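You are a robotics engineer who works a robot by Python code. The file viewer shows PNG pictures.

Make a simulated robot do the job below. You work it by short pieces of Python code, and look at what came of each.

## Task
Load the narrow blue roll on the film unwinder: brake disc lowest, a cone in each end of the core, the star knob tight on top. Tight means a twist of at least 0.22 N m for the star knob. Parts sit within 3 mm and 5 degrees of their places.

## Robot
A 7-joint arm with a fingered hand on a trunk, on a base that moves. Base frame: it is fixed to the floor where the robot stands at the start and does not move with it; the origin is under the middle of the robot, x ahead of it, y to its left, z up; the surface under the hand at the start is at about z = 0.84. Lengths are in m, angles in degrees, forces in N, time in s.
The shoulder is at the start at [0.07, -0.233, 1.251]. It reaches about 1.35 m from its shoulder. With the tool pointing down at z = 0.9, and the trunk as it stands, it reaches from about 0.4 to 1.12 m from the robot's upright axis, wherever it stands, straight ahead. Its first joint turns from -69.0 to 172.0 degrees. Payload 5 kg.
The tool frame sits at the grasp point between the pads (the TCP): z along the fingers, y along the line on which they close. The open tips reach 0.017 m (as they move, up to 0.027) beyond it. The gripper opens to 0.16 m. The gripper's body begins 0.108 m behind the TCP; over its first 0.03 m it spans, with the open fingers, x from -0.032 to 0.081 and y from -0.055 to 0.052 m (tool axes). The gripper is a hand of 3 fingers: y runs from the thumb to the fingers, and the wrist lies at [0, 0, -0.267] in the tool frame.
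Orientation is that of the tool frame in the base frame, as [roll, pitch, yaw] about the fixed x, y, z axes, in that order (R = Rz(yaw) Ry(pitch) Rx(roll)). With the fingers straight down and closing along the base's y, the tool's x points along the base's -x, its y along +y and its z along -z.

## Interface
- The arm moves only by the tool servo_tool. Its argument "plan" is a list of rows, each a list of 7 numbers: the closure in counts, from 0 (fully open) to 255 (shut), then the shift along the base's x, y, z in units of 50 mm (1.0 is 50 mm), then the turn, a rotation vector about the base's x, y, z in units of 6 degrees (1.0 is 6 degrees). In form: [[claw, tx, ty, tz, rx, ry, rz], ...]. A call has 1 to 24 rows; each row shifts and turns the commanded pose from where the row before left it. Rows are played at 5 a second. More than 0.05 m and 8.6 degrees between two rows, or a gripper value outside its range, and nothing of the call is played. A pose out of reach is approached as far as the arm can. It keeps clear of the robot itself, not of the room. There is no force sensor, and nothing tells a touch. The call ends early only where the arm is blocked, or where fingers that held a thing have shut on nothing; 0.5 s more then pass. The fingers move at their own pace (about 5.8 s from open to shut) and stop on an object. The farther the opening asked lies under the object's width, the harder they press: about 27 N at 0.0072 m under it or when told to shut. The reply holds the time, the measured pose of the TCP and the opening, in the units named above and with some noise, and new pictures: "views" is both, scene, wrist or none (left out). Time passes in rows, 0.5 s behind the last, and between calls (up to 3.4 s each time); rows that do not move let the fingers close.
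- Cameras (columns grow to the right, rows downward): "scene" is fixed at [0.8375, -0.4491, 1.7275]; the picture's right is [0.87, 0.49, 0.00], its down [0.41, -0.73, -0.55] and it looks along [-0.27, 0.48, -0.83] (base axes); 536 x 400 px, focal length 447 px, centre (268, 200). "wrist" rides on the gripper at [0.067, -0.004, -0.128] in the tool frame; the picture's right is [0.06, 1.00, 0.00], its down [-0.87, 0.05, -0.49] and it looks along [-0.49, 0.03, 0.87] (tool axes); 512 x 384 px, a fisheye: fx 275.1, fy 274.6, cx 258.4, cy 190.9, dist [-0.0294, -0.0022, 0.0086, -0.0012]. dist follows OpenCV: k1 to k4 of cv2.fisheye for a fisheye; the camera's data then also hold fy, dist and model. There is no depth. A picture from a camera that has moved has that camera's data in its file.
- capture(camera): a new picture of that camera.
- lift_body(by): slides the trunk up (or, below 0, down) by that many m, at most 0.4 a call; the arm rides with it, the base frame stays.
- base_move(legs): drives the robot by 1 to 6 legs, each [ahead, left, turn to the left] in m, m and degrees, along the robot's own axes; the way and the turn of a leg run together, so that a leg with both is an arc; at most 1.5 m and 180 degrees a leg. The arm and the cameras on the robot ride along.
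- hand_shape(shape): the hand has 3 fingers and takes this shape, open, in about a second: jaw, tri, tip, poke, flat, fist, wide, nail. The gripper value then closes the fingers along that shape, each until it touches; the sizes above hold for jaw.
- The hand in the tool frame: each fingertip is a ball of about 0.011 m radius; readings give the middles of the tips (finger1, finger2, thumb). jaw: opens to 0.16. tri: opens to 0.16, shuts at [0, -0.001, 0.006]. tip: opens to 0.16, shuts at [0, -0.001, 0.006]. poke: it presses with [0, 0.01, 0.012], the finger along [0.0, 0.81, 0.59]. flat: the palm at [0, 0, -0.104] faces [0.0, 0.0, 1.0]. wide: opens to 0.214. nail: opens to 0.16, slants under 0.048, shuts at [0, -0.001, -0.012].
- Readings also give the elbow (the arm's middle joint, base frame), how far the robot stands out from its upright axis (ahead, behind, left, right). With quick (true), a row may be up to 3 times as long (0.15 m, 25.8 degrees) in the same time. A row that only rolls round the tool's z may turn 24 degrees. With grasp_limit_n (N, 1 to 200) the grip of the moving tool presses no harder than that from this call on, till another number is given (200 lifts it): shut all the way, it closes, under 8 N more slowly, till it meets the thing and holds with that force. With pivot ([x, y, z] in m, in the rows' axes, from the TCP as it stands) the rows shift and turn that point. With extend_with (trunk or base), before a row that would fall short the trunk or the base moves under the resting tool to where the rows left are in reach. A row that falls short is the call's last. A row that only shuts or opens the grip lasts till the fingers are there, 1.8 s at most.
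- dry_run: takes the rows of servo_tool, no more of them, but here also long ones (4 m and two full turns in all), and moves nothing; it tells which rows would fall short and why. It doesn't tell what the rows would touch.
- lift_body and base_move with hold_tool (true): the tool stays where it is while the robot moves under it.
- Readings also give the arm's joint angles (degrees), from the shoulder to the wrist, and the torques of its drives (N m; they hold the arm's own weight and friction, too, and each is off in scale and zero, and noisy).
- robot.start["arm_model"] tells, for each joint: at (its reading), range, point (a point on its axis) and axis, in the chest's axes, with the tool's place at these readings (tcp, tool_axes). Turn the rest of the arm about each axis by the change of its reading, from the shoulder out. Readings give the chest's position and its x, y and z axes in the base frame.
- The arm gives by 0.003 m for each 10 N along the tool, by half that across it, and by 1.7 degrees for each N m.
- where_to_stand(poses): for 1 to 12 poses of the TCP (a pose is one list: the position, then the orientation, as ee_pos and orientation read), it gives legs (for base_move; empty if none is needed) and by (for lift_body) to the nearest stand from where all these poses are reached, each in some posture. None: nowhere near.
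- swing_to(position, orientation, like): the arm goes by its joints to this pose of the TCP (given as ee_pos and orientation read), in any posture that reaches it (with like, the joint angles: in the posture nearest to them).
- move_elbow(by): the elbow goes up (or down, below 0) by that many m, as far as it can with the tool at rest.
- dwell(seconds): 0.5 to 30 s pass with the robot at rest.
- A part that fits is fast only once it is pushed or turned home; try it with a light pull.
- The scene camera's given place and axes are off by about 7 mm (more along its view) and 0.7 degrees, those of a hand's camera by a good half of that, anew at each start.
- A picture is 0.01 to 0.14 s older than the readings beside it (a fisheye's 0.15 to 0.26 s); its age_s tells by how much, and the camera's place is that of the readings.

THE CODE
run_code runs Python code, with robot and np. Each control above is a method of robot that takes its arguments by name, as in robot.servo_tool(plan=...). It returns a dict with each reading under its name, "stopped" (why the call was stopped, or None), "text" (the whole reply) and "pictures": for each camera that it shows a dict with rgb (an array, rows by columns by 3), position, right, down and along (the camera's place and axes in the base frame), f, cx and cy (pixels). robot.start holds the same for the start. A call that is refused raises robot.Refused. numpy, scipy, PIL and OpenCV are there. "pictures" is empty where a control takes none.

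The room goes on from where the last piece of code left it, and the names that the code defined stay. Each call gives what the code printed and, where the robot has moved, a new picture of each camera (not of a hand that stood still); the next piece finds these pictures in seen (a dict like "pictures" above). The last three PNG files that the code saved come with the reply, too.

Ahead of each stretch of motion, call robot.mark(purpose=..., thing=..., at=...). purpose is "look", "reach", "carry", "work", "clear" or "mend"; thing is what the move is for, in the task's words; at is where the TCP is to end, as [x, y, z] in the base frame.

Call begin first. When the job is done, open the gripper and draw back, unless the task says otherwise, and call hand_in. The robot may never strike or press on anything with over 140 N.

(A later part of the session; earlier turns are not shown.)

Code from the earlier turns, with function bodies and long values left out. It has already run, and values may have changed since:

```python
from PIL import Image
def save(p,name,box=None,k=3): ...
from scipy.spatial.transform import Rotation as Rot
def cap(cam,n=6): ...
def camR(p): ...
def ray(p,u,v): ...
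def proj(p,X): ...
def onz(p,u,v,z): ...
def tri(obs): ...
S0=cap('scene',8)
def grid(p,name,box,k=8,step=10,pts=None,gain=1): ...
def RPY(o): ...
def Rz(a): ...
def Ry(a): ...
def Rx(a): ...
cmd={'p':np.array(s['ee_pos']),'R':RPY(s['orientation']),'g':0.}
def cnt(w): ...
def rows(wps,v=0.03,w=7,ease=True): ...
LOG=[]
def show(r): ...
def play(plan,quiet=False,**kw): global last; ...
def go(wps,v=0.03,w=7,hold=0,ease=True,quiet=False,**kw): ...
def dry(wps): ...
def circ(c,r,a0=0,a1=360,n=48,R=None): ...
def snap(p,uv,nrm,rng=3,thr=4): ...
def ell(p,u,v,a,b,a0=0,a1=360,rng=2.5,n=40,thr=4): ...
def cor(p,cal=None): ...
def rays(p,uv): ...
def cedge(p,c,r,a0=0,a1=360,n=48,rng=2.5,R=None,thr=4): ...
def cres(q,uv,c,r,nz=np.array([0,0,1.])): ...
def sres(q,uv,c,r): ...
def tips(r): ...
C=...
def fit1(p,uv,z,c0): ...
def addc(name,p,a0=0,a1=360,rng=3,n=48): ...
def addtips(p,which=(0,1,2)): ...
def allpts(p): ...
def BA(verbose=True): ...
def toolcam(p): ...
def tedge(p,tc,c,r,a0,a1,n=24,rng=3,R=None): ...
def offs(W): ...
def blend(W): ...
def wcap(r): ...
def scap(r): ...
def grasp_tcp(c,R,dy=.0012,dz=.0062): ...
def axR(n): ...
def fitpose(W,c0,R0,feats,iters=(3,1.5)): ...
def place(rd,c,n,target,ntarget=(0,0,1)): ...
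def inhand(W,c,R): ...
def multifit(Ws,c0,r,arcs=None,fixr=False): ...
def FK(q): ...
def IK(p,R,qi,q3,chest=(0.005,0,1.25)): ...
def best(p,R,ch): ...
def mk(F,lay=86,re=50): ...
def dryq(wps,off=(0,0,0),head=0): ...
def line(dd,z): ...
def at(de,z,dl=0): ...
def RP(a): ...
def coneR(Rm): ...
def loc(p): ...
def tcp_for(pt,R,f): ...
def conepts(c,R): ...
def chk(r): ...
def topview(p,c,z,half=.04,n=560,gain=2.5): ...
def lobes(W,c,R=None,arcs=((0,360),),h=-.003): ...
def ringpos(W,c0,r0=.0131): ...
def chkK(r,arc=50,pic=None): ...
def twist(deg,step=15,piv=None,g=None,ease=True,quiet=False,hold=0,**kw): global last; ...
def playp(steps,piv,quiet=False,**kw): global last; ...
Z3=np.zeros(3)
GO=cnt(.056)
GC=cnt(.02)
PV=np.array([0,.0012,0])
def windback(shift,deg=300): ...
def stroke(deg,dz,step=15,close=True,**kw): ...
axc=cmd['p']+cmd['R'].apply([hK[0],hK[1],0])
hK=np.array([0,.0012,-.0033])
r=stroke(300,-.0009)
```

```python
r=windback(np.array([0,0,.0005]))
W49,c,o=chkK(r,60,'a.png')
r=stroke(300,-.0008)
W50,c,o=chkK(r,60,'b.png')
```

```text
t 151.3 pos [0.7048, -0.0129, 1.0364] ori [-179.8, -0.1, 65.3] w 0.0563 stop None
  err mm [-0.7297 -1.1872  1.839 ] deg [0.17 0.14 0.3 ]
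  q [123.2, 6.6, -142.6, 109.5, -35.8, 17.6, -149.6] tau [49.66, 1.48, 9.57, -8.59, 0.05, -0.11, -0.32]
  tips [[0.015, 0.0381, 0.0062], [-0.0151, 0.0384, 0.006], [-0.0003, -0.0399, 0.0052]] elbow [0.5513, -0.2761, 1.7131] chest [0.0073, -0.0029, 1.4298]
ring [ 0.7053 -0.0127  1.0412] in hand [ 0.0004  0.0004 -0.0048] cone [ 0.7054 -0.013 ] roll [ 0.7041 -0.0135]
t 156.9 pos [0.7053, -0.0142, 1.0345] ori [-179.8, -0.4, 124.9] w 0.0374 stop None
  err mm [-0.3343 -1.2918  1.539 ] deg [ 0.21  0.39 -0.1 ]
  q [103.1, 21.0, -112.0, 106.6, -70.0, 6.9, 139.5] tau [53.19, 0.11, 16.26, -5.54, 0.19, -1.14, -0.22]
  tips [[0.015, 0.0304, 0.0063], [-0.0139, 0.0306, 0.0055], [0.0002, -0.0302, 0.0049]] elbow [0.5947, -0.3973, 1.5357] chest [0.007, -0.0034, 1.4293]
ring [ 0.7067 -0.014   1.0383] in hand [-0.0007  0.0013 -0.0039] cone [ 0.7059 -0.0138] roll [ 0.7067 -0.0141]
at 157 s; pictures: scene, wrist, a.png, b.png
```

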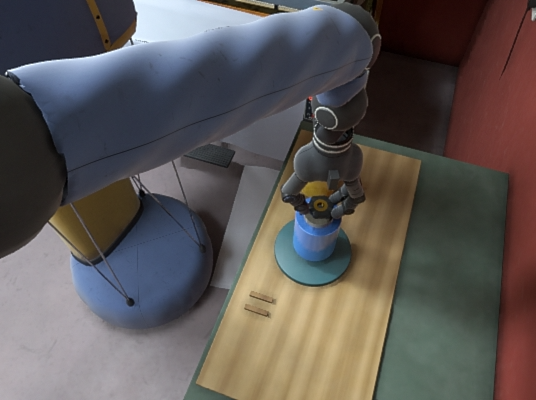

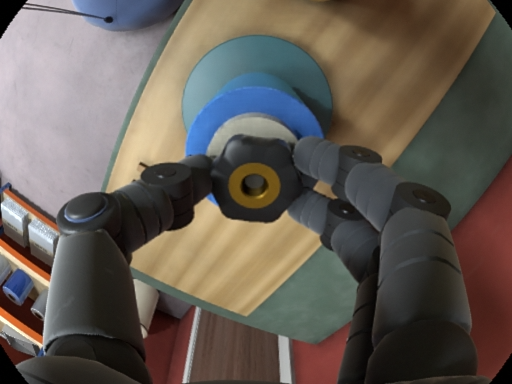

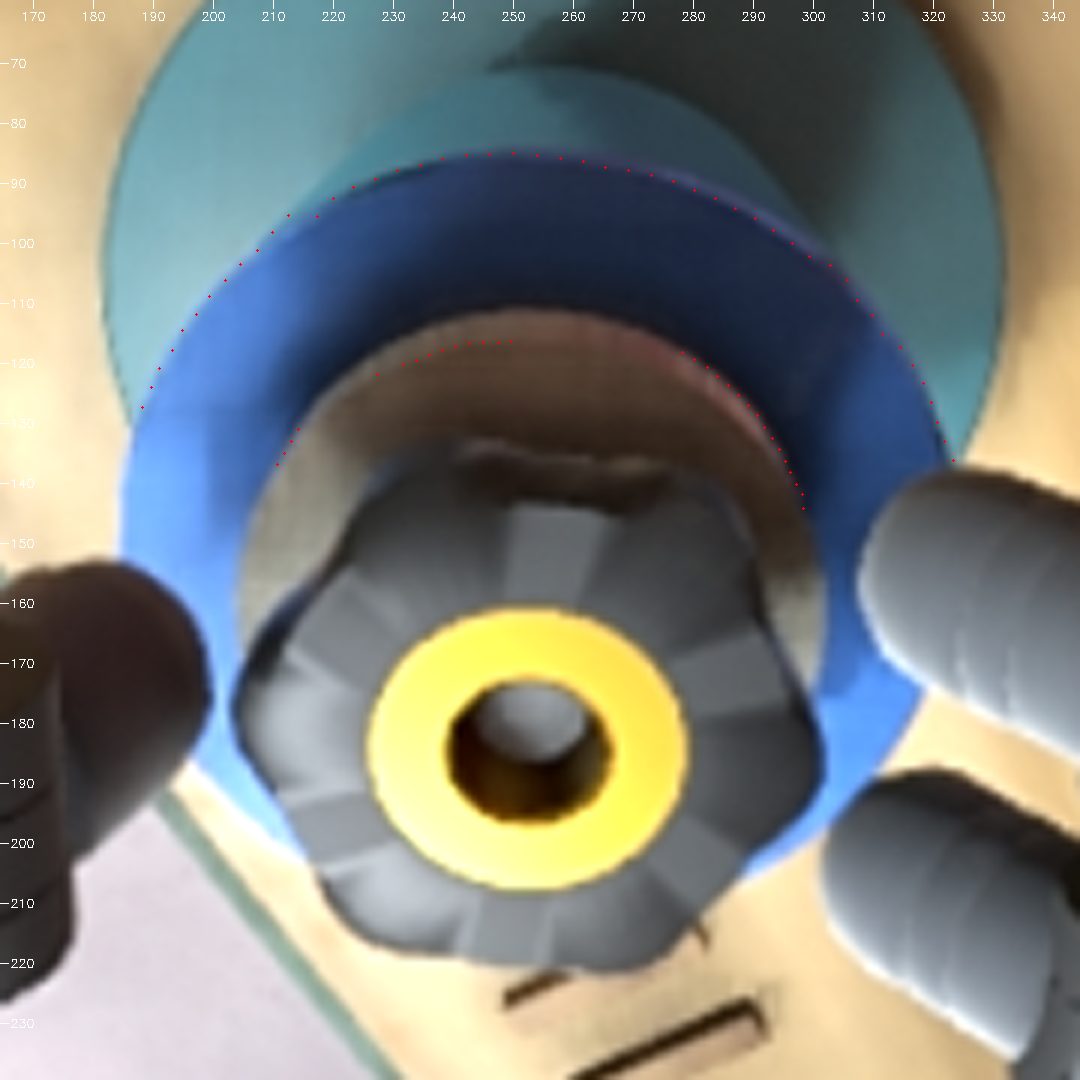

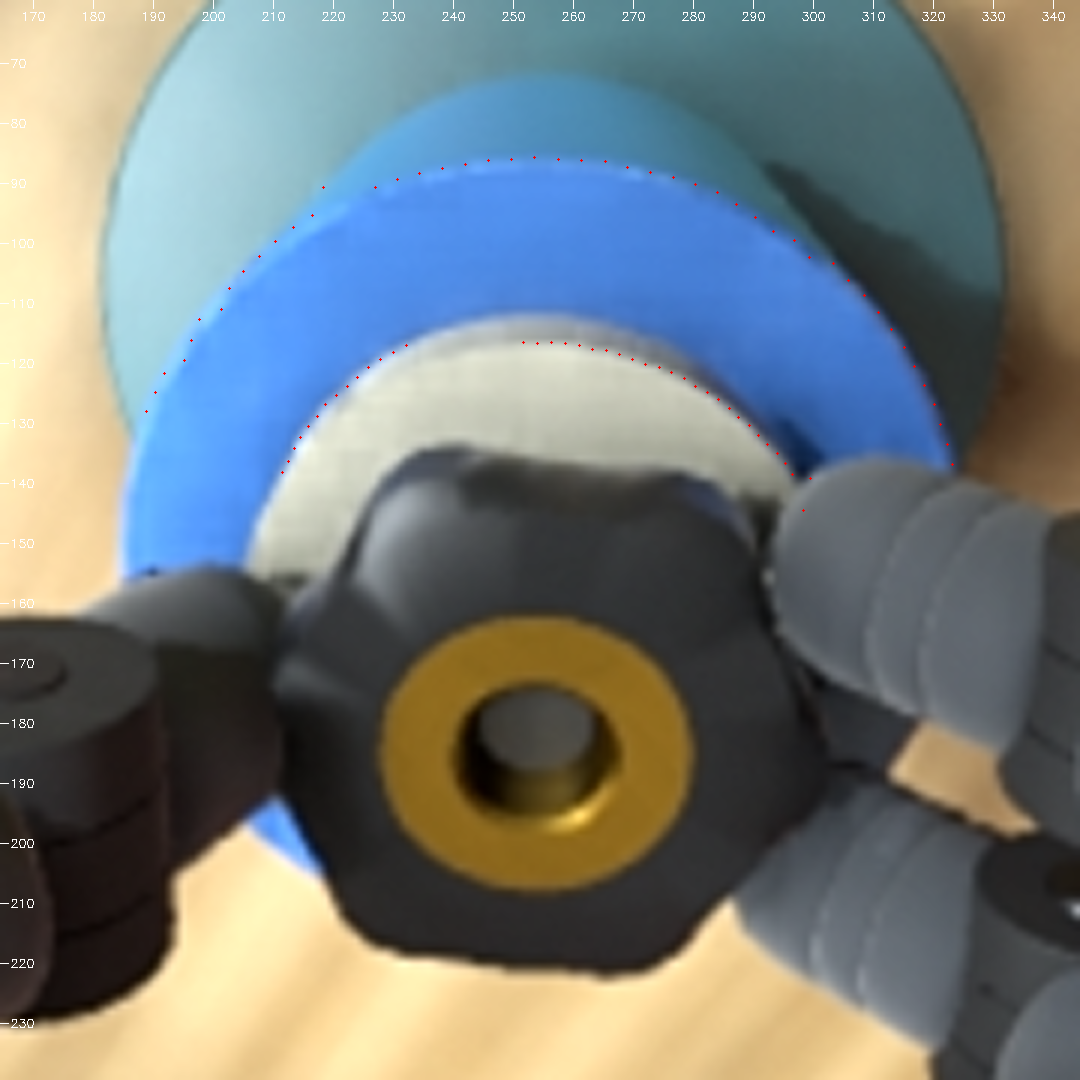

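```python
print('tau7 free',np.mean([x['joint torques'][6] for x in LOG]),np.std([x['joint torques'][6] for x in LOG]))
T0=np.mean([x['joint torques'][6] for x in LOG])
def tq(r):
    ye=(RPY(r['orientation'])*cmd['R'].inv()).as_rotvec(degrees=True)[2];a=r['joint torques'][6]-T0
    print('q7',r['joint angles'][6],'twist %.2f'%a,'lag %.2f'%ye,'z',r['ee_pos'][2],'err',((np.array(r['ee_pos'])-cmd['p'])*1e3).round(1),'w',r['grip_width'],r['stopped']);return a,ye
r=windback(np.array([0,0,.0002]))
r=stroke(100,-.00025,quiet=True);done=100
while True:
    a,ye=tq(r)
    if a>.25 or ye>.6 or r['stopped'] or done>=300: break
    r=playp([(GC,np.array([0,0,-.0002]),8)]+[(GC,Z3,32/3)]*3,PV,quiet=True);done+=40
print(done);W51,c,o=chkK(r,60,'b.png')
```

```text
tau7 free -0.12615384615384614 0.11507445493033974
t 161.6 pos [0.7044, -0.013, 1.0342] ori [-179.9, 0.0, 65.1] w 0.0546 stop None
  err mm [-1.1297 -1.2872  1.039 ] deg [0.04 0.09 0.1 ]
  q [122.7, 6.9, -142.0, 109.4, -36.7, 17.2, -149.7] tau [49.46, 1.24, 8.52, -8.12, -0.32, -0.35, -0.05]
  tips [[0.0153, 0.0389, 0.0071], [-0.0146, 0.0383, 0.0064], [-0.0003, -0.0403, 0.0048]] elbow [0.5564, -0.2791, 1.7111] chest [0.0074, -0.0028, 1.4303]
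q7 -59.0 twist -0.09 lag 0.00 z 1.0326 err [ 0.4 -1.6 -0.1] w 0.0371 None
q7 -20.1 twist 0.21 lag -0.10 z 1.0325 err [-0.4 -0.6  0. ] w 0.037 None
q7 19.6 twist 0.03 lag -0.00 z 1.0319 err [-0.4 -2.4 -0.4] w 0.037 None
q7 59.7 twist -0.00 lag -0.00 z 1.0326 err [-0.9 -0.6  0.5] w 0.037 None
q7 99.8 twist 0.13 lag 0.00 z 1.0335 err [-1.9 -0.1  1.6] w 0.037 None
q7 139.6 twist 0.38 lag 0.20 z 1.0333 err [-1.7 -0.1  1.6] w 0.0373 None
300
ring [ 0.7061 -0.0131  1.0373] in hand [-0.0013  0.0017 -0.004 ] cone [ 0.7055 -0.013 ] roll [ 0.7063 -0.0131]
at 171 s; pictures: scene, wrist, b.png
```

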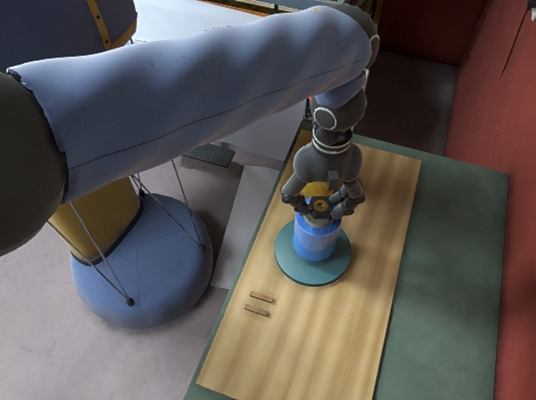

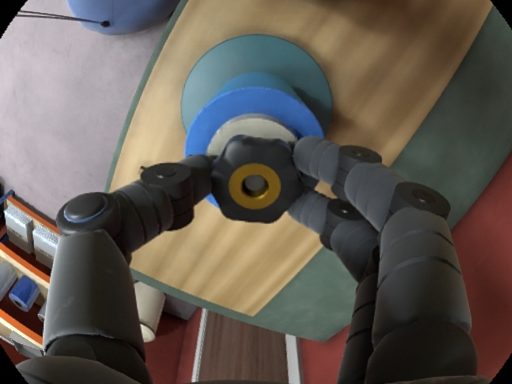

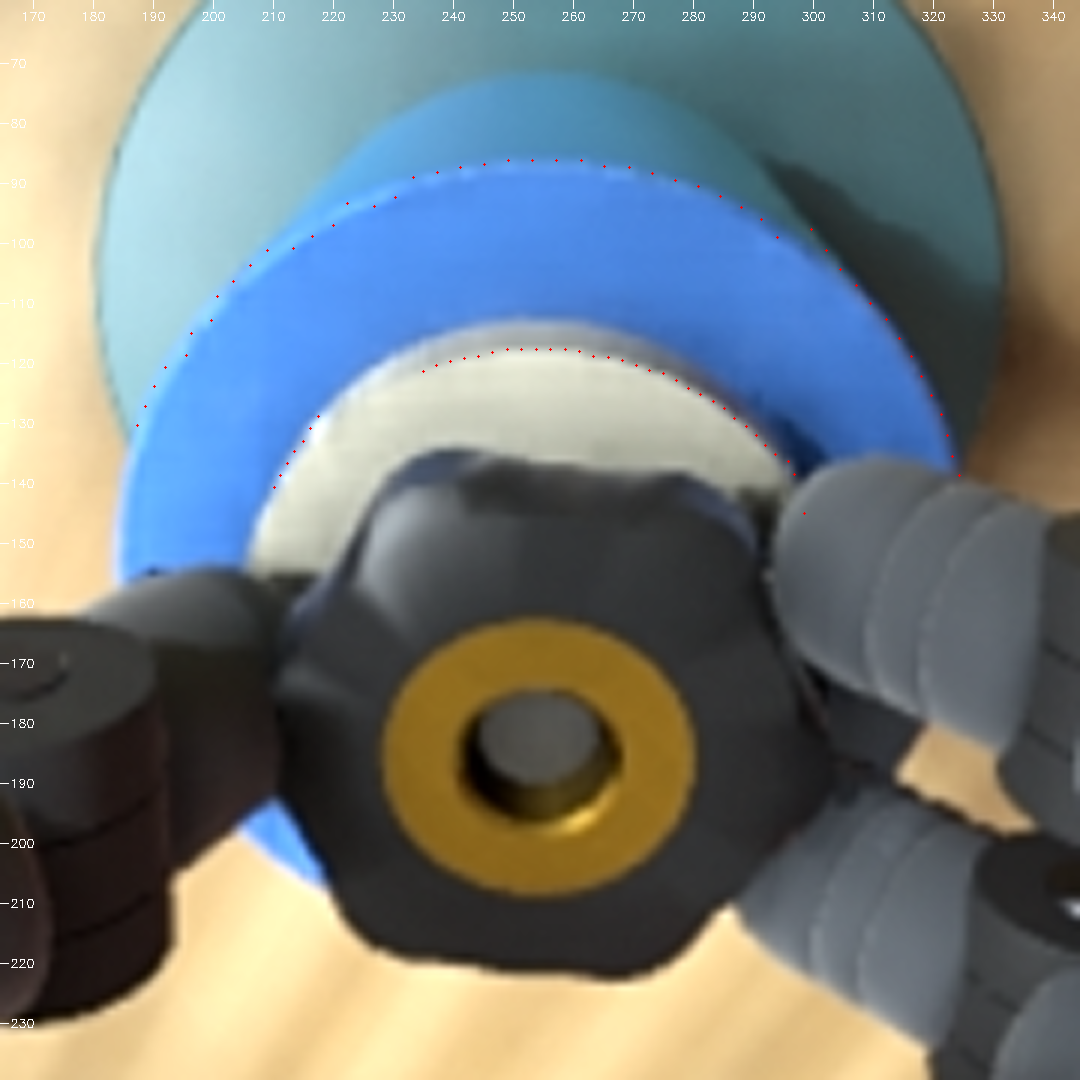

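```python
for i in range(3):
    r=playp([(GC,Z3,8)],PV,quiet=True);done+=8;a,ye=tq(r)
    if a>.55 or ye>.9: break
W52,c,o=chkK(r,60,'b.png')
```

```text
q7 147.7 twist -0.16 lag -0.20 z 1.0322 err [-0.1 -1.2  0.5] w 0.0373 None
q7 155.7 twist -0.10 lag -0.10 z 1.0321 err [-0.3 -1.2  0.4] w 0.0373 None
q7 163.2 twist -0.16 lag 0.10 z 1.032 err [-0.2 -1.3  0.3] w 0.0372 None
ring [ 0.7066 -0.014   1.0366] in hand [-0.0006  0.0013 -0.0046] cone [ 0.7057 -0.0137] roll [ 0.7066 -0.0142]
at 172 s; pictures: scene, wrist, b.png
```

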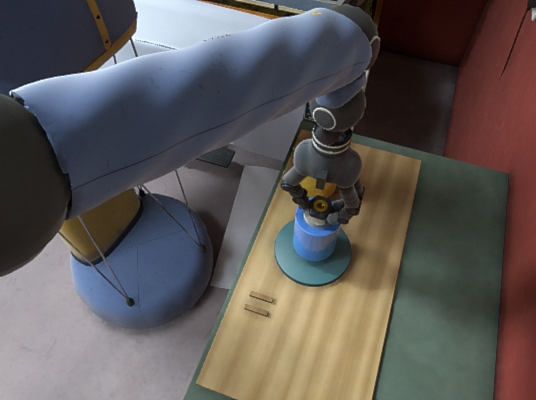

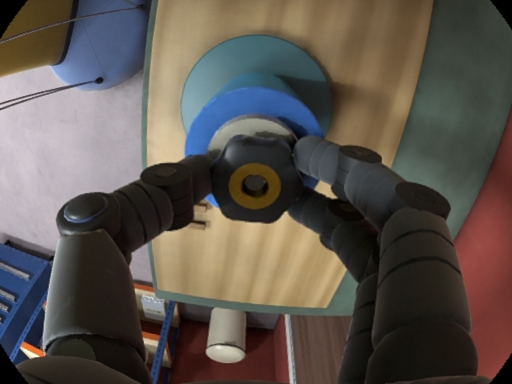

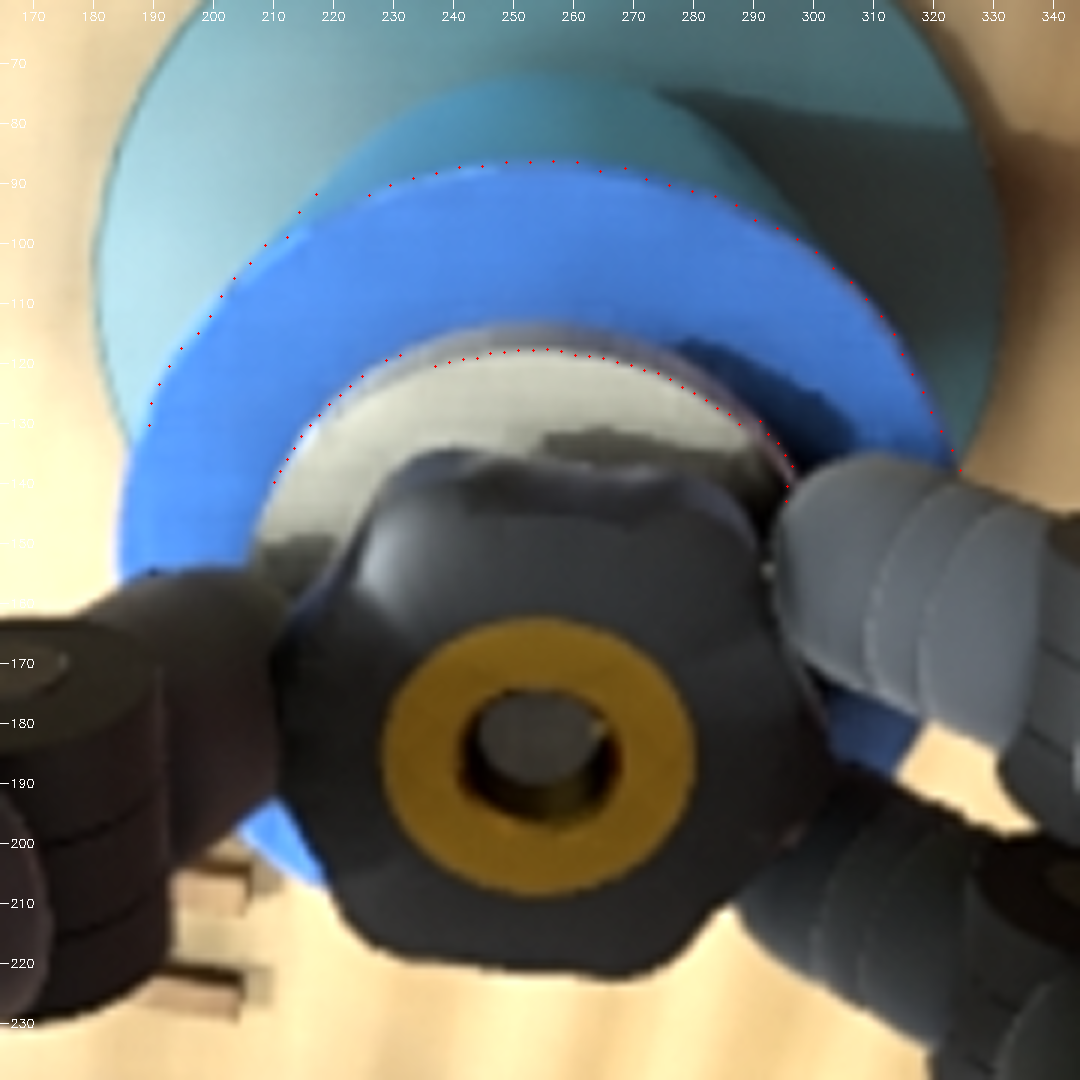

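```python
r=windback(np.array([0,0,.0002]))
r=stroke(30,-.0001,step=16,quiet=True);done=30
while True:
    a,ye=tq(r)
    if (a+ye/1.7)/2>.2 or r['stopped'] or done>=300: break
    r=playp([(GC,np.array([0,0,-.00015]),8)]+[(GC,Z3,11)]*2,PV,quiet=True);done+=30
print(done);W53,c,o=chkK(r,60,'b.png')
```

```text
t 177.1 pos [0.7047, -0.0126, 1.0337] ori [179.9, 0.2, 41.1] w 0.0562 stop None
  err mm [-1.13   -1.2858  1.839 ] deg [-0.21  0.09  0.1 ]
  q [121.4, 8.1, -139.9, 109.2, -39.6, 16.6, -126.6] tau [51.97, -0.12, 9.37, -6.55, -0.31, -0.17, -0.03]
  tips [[0.0152, 0.0393, 0.0064], [-0.015, 0.0387, 0.0055], [-0.001, -0.0403, 0.0055]] elbow [0.563, -0.2885, 1.6964] chest [0.0077, -0.002, 1.431]
q7 -101.6 twist 0.20 lag -0.10 z 1.0318 err [-0.6 -1.   0.1] w 0.0385 None
q7 -73.3 twist 0.20 lag 0.10 z 1.0322 err [-0.  -1.1  0.7] w 0.039 None
q7 -44.5 twist 0.01 lag 0.00 z 1.0324 err [ 0.5 -1.4  1. ] w 0.0381 None
q7 -15.4 twist 0.11 lag 0.20 z 1.032 err [-0.5 -1.6  0.8] w 0.0383 None
q7 14.1 twist -0.18 lag -0.20 z 1.0319 err [-0.3 -0.2  0.8] w 0.0381 None
q7 43.0 twist 0.24 lag -0.00 z 1.0318 err [-1.7 -1.1  0.9] w 0.0382 None
q7 73.5 twist -0.04 lag 0.10 z 1.0311 err [-1.1 -1.1  0.3] w 0.0383 None
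q7 103.3 twist 0.16 lag 0.30 z 1.031 err [-0.9 -1.   0.4] w 0.0385 None
q7 133.6 twist 0.14 lag 0.20 z 1.0319 err [-0.6 -0.4  1.4] w 0.0378 None
q7 162.6 twist 0.38 lag 0.50 z 1.0315 err [-2.1 -4.9  1.2] w 0.0363 None
300
ring [ 0.7055 -0.0135  1.0347] in hand [ 0.0033  0.0029 -0.0032] cone [ 0.7051 -0.013 ] roll [ 0.7055 -0.0136]
at 189 s; pictures: scene, wrist, b.png
```

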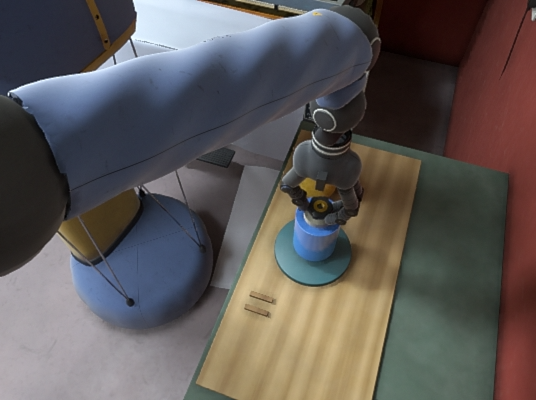

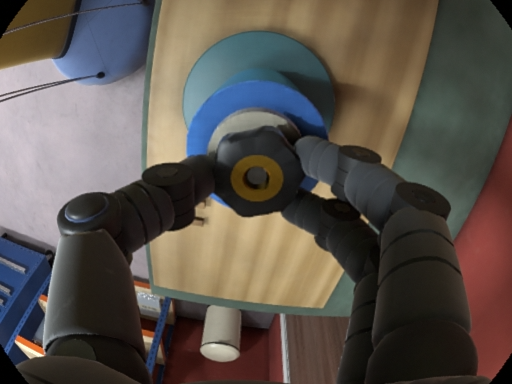

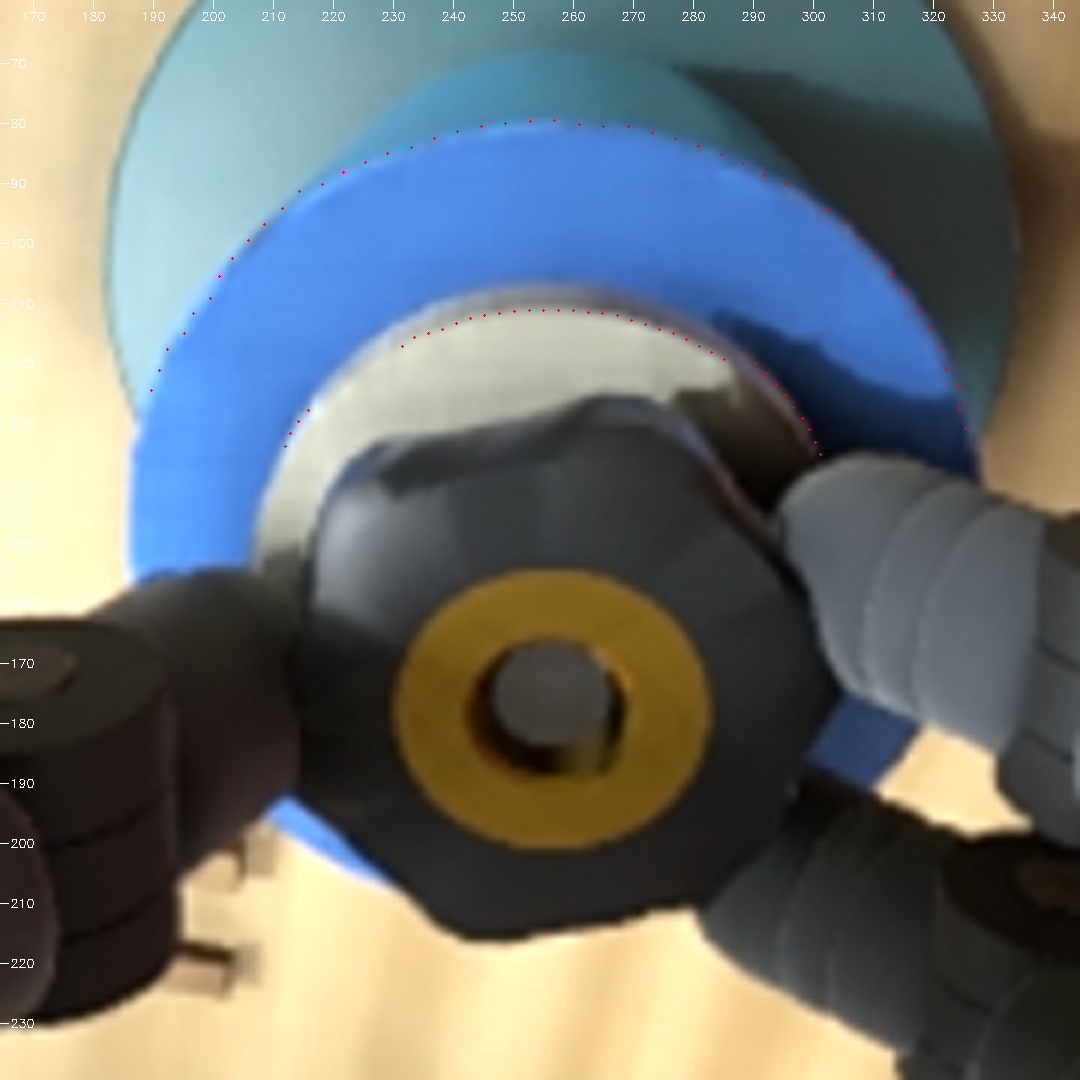

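```python
print(r['joint torques'])
A=[]
for i in range(4):
    r=robot.dwell(seconds=.5);A.append(tq(r));print(r['joint torques'])
print(np.mean(A,0))
W54=wcap(r);c=ringpos(W54,c)
for W in(W50,W52,W54):
    rr=W['r'];Rm=RPY(rr['orientation']);cc=ringpos(W,[.706,-.0135,rr['ee_pos'][2]+.0035]);x=Rm.apply([1,0,0]);a=np.degrees(np.arctan2(x[1],x[0]))
    print(a,cc,lobes(W,cc,Rz(a),((-50,40),(140,235))))
Image.fromarray(np.hstack([topview(W52,[.7066,-.014],1.0366),topview(W54,c,c[2])])).save('a.png')
```

```text
[52.48, -5.42, 20.78, -4.57, 3.63, -0.24, 0.25]
q7 162.6 twist 0.61 lag 0.50 z 1.0316 err [-2.2 -4.8  1.3] w 0.0362 None
[52.66, -7.78, 20.48, -4.53, 3.54, -0.18, 0.48]
q7 162.6 twist 0.45 lag 0.50 z 1.0316 err [-2.2 -4.7  1.3] w 0.0362 None
[52.83, -7.91, 22.26, -4.38, 3.53, 0.07, 0.32]
q7 162.6 twist 0.19 lag 0.50 z 1.0316 err [-2.2 -4.7  1.3] w 0.0362 None
[52.28, -9.52, 21.1, -4.58, 3.66, -0.19, 0.06]
q7 162.6 twist 0.50 lag 0.50 z 1.0316 err [-2.2 -4.7  1.3] w 0.0362 None
[52.92, -5.79, 19.26, -5.1, 3.48, -0.21, 0.37]
[0.4337 0.5   ]
124.90000000000002 [ 0.7067 -0.014   1.0383] (np.float64(26.97332666477287), np.float64(0.001594484358034568))
101.1 [ 0.7066 -0.014   1.0366] (np.float64(32.25564986779955), np.float64(0.0013231401950967044))
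101.49999999999999 [ 0.7058 -0.0138  1.0345] (np.float64(49.386494568954035), np.float64(0.0013076823953268126))
at 191 s; pictures: scene, wrist, a.png
```

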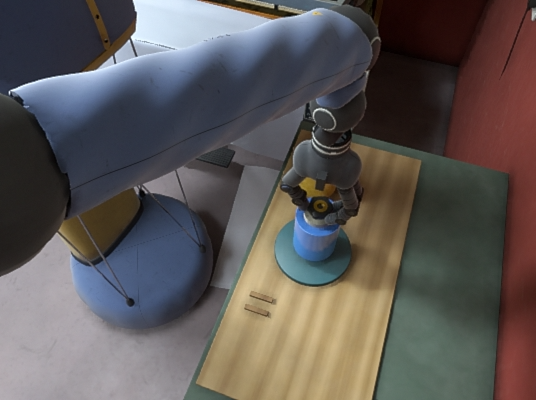

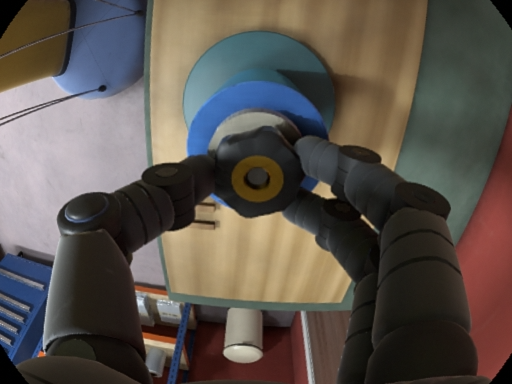

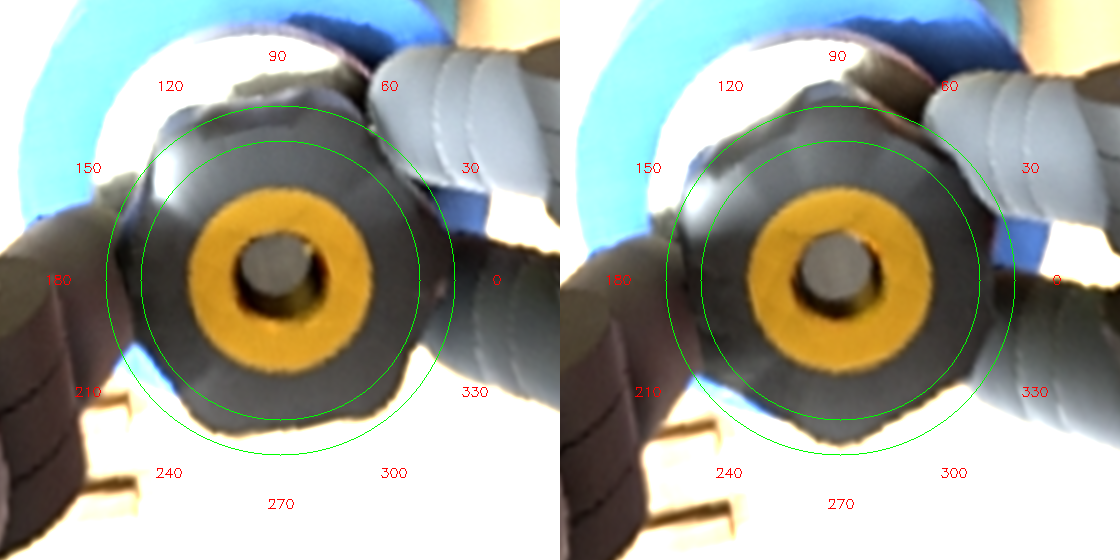

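```python
print(r['text'].split('\n')[9])
r=playp([(255,Z3,0),(255,Z3,3),(255,Z3,3)],PV,grasp_limit_n=26);A=[tq(r)]
for i in range(3):
    r=robot.dwell(seconds=.5);A.append(tq(r))
print(np.mean(A,0))
W55,c,o=chkK(r,60,'b.png')
Image.fromarray(np.hstack([topview(W54,[.7058,-.0138],1.0345),topview(W55,c,c[2])])).save('a.png')
```

```text
trunk travel left (down, up): [-0.821, 0.119]
t 191.9 pos [0.7038, -0.0163, 1.0311] ori [180.0, 0.3, 95.7] w 0.0365 stop None
  err mm [-1.6218 -3.9755  0.789 ] deg [-0.3  -0.03  0.7 ]
  q [101.7, 21.2, -110.4, 106.6, -72.0, 5.6, 168.7] tau [55.15, -7.33, 22.93, -5.85, 4.36, -0.93, 0.53]
  tips [[0.0149, 0.0291, 0.006], [-0.015, 0.0246, 0.0044], [0.0002, -0.0287, 0.0046]] elbow [0.5986, -0.4068, 1.5257] chest [0.0061, -0.0047, 1.4292]
q7 168.7 twist 0.66 lag 0.70 z 1.0311 err [-1.6 -4.   0.8] w 0.0365 None
q7 168.6 twist 0.66 lag 0.70 z 1.0311 err [-1.5 -4.   0.8] w 0.0365 None
q7 168.6 twist 0.79 lag 0.70 z 1.0311 err [-1.5 -4.   0.8] w 0.0365 None
q7 168.6 twist 0.66 lag 0.70 z 1.0311 err [-1.5 -3.9  0.8] w 0.0365 None
[0.6887 0.7   ]
ring [ 0.7061 -0.0133  1.0343] in hand [ 0.0026  0.0025 -0.0032] cone [ 0.7055 -0.0127] roll [ 0.706  -0.0133]
at 193 s; pictures: scene, wrist, b.png, a.png
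```

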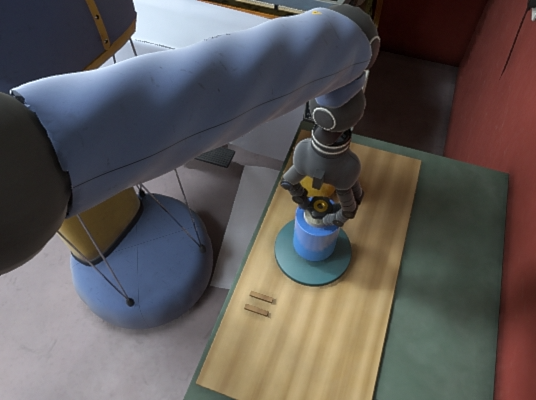

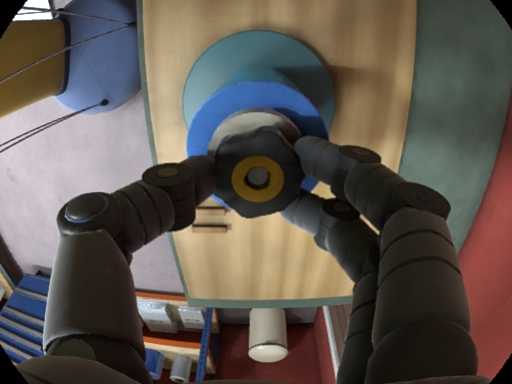

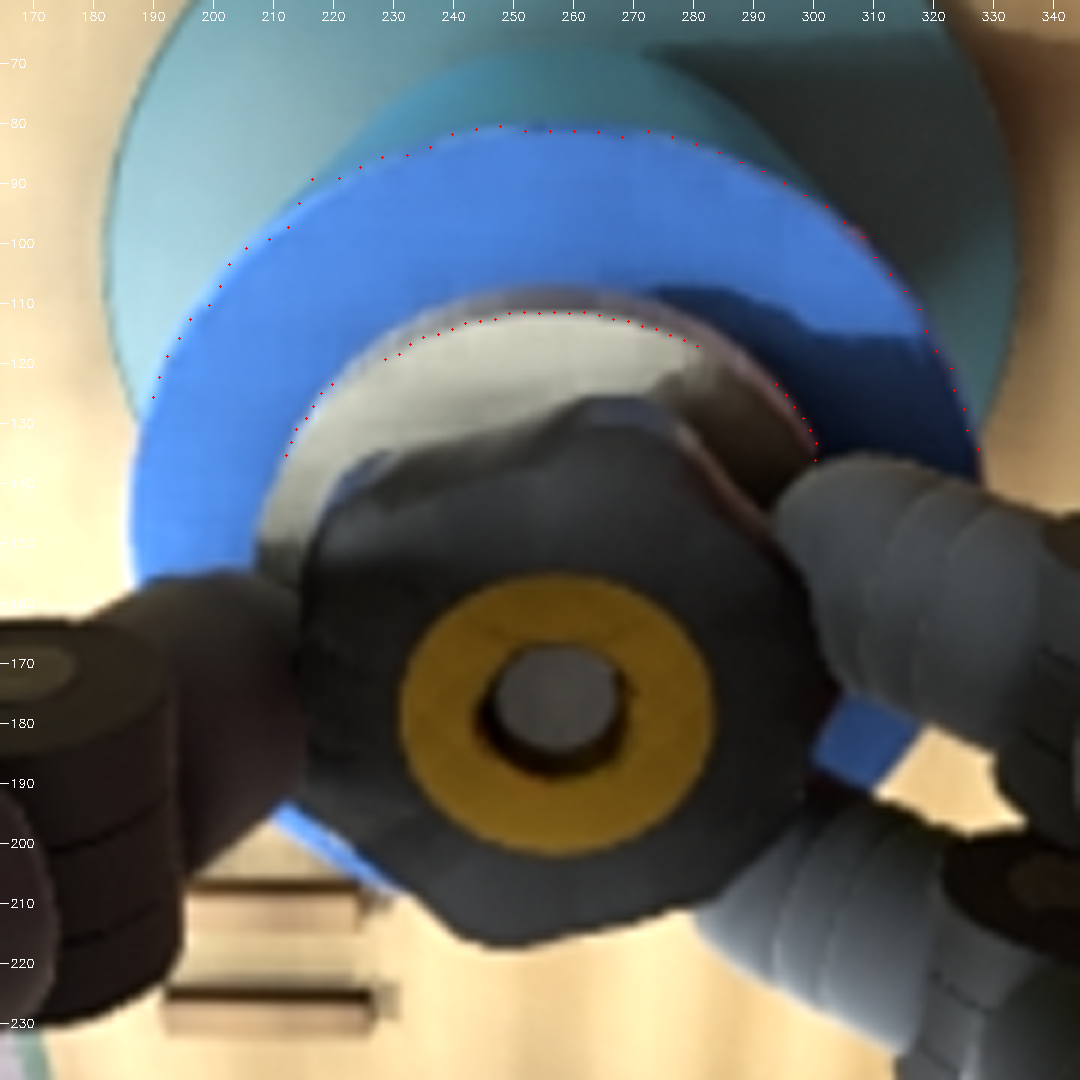

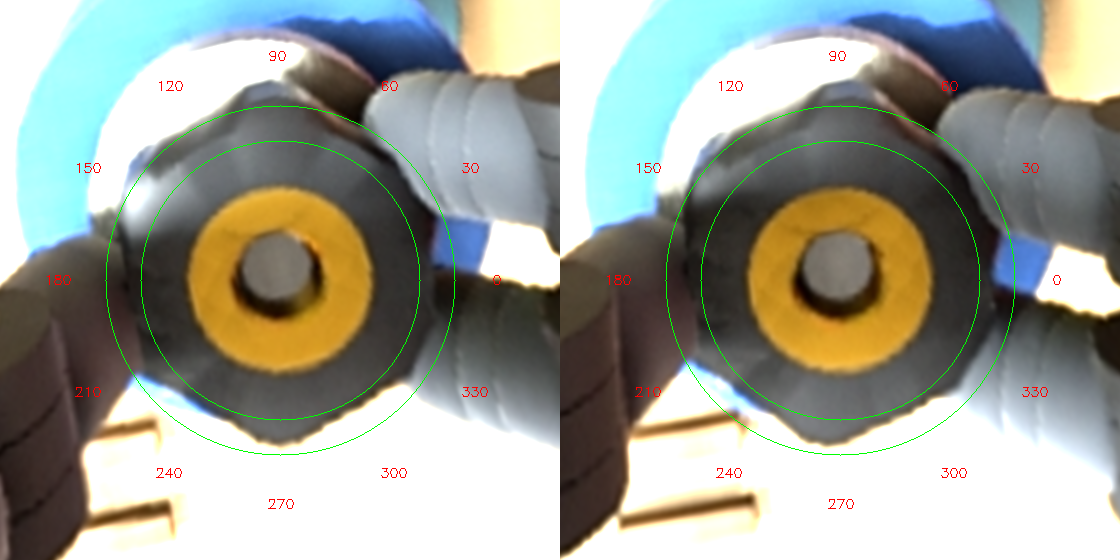

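```python
robot.mark(purpose='clear',thing='star knob',at=[0.69,0.13,1.15])
r=play([[cnt(.07),0,0,0,0,0,0]],grasp_limit_n=200)
r=go([(cmd['p']+[0,.005,.05],None,cnt(.085)),([.69,.13,1.15],None,cnt(.12))],v=.022,hold=1)
```

```text
t 194.6 pos [0.704, -0.0124, 1.0326] ori [180.0, 0.0, 95.0] w 0.0709 stop None
  err mm [-1.4218 -0.0755  2.289 ] deg [ 0. -0.  0.]
  q [101.7, 21.2, -110.2, 106.5, -71.8, 5.6, 169.4] tau [51.93, -1.41, 13.67, -3.77, 0.14, -0.16, -0.04]
  tips [[0.0139, 0.0448, 0.0053], [-0.0143, 0.0448, 0.0062], [0.0004, -0.0479, 0.0039]] elbow [0.5986, -0.4068, 1.5257] chest [0.007, -0.0039, 1.4304]
t 197.3 pos [0.6946, 0.1122, 1.1448] ori [-179.8, -0.3, 95.7] w 0.1165 stop None
  err mm [  4.6 -17.8  -5.2] deg [0.28 0.23 0.7 ]
  q [102.3, 11.3, -96.5, 100.3, -83.7, 11.1, 173.3] tau [51.24, 0.15, 16.3, -5.29, 0.17, -0.42, -0.01]
  tips [[0.0152, 0.0709, 0.0058], [-0.0148, 0.0696, 0.0078], [0.0, -0.0713, 0.0055]] elbow [0.6141, -0.3056, 1.5434] chest [0.0074, -0.0032, 1.4308]
at 197 s; pictures: scene, wrist
```

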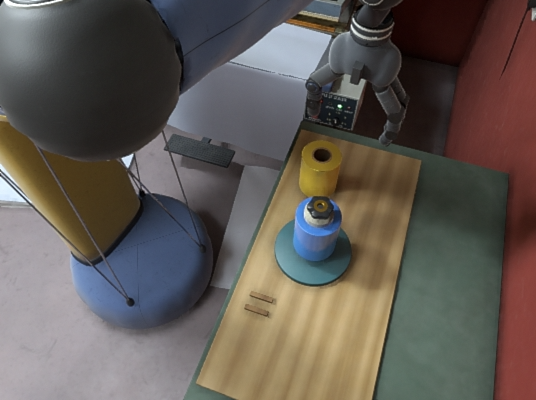

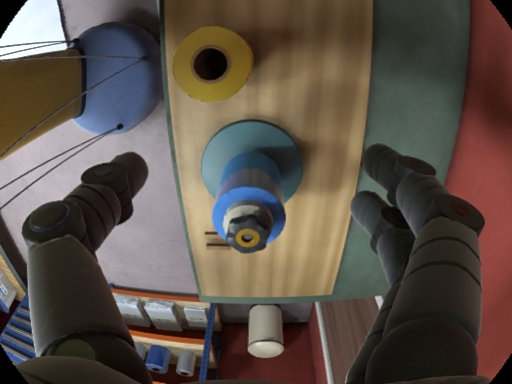

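```python
W56=wcap(r);S56=scap(r);q=cor(W56)
mod=[(1.0345,.0131,0,360),(1.013,.029,20,170),(1.001,.029,20,170),(.998,.045,0,180),(.892,.045,30,160)]
grid(W56,'a.png',(200,130,320,260),8,10,np.vstack([proj(q,circ([.7058,-.0133,z],rr,a,b,14)) for z,rr,a,b in mod]),gain=1.2)
grid(S56,'b.png',(265,180,365,295),9,10)
print('ring',multifit([W55,W56],[.706,-.0133,1.0345],.0131))
print('yellow',fit1(S0,cedge(S0,C['yel'][:3],.045),C['yel'][2],C['yel']),fit1(S56,cedge(S56,C['yel'][:3],.045),C['yel'][2],C['yel']))
print('lobes',lobes(W55,[.7061,-.0133,1.0343],None,((45,135),(235,325))),lobes(W56,[*fit1(W56,cedge(W56,[.706,-.0133,1.0345],.0131),1.0345,[.706,-.0133,0,.0131])[:2],1.0345]))
Image.fromarray(np.hstack([topview(W55,[.7061,-.0133],1.0345,gain=1.6),topview(W56,[.706,-.0133],1.0345,gain=1.6)])).save('c.png')
```

```text
[ 0.7059 -0.0121  1.0367  0.0129] 0.11805955786115843 [48, 48]
ring [ 0.7059 -0.0121  1.0367  0.0129]
yellow [0.635  0.156  0.0448] [0.6356 0.1576 0.045 ]
lobes (np.float64(26.447148794254186), np.float64(0.0013992892763906959)) (np.float64(27.591117150889662), np.float64(0.0008230626083995055))
at 197 s; pictures: a.png, b.png, c.png
```

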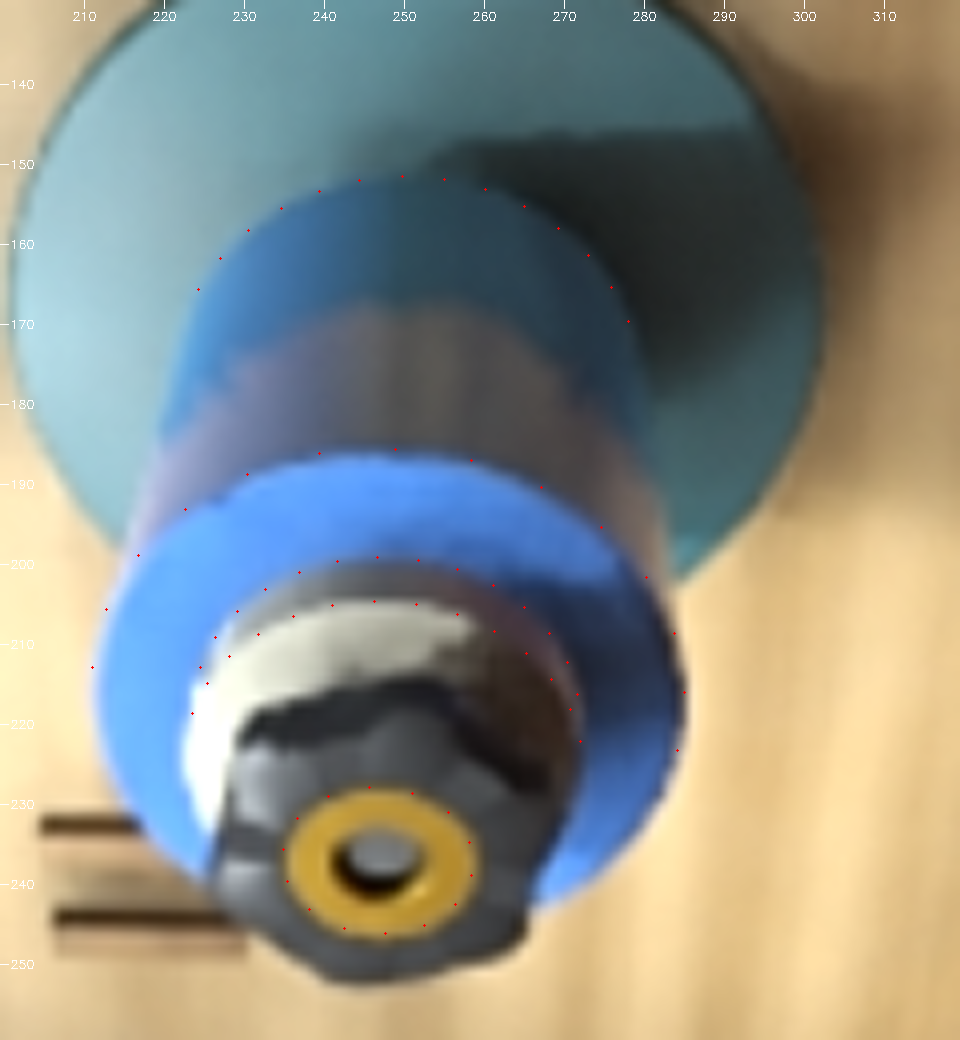

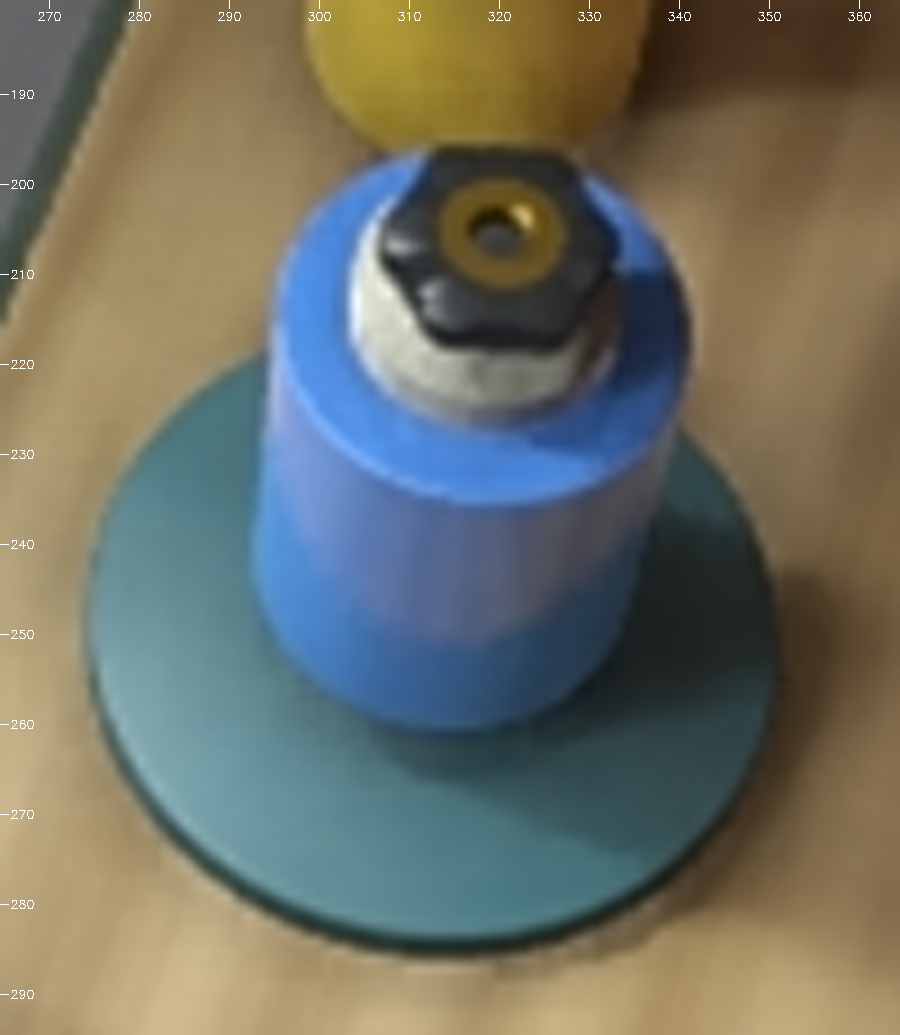

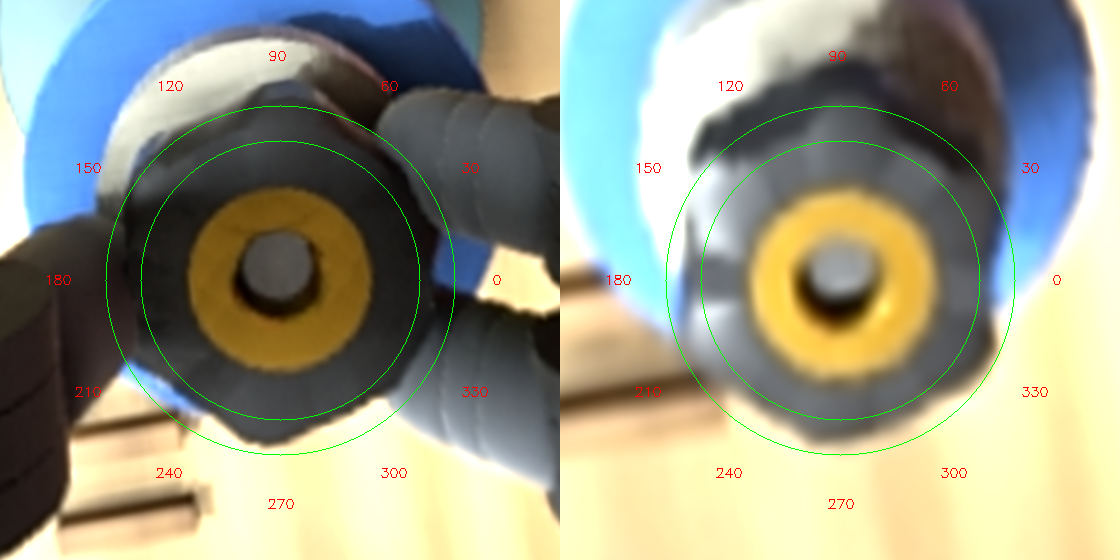

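Request:
hand_in()

```text
Handed in.
```

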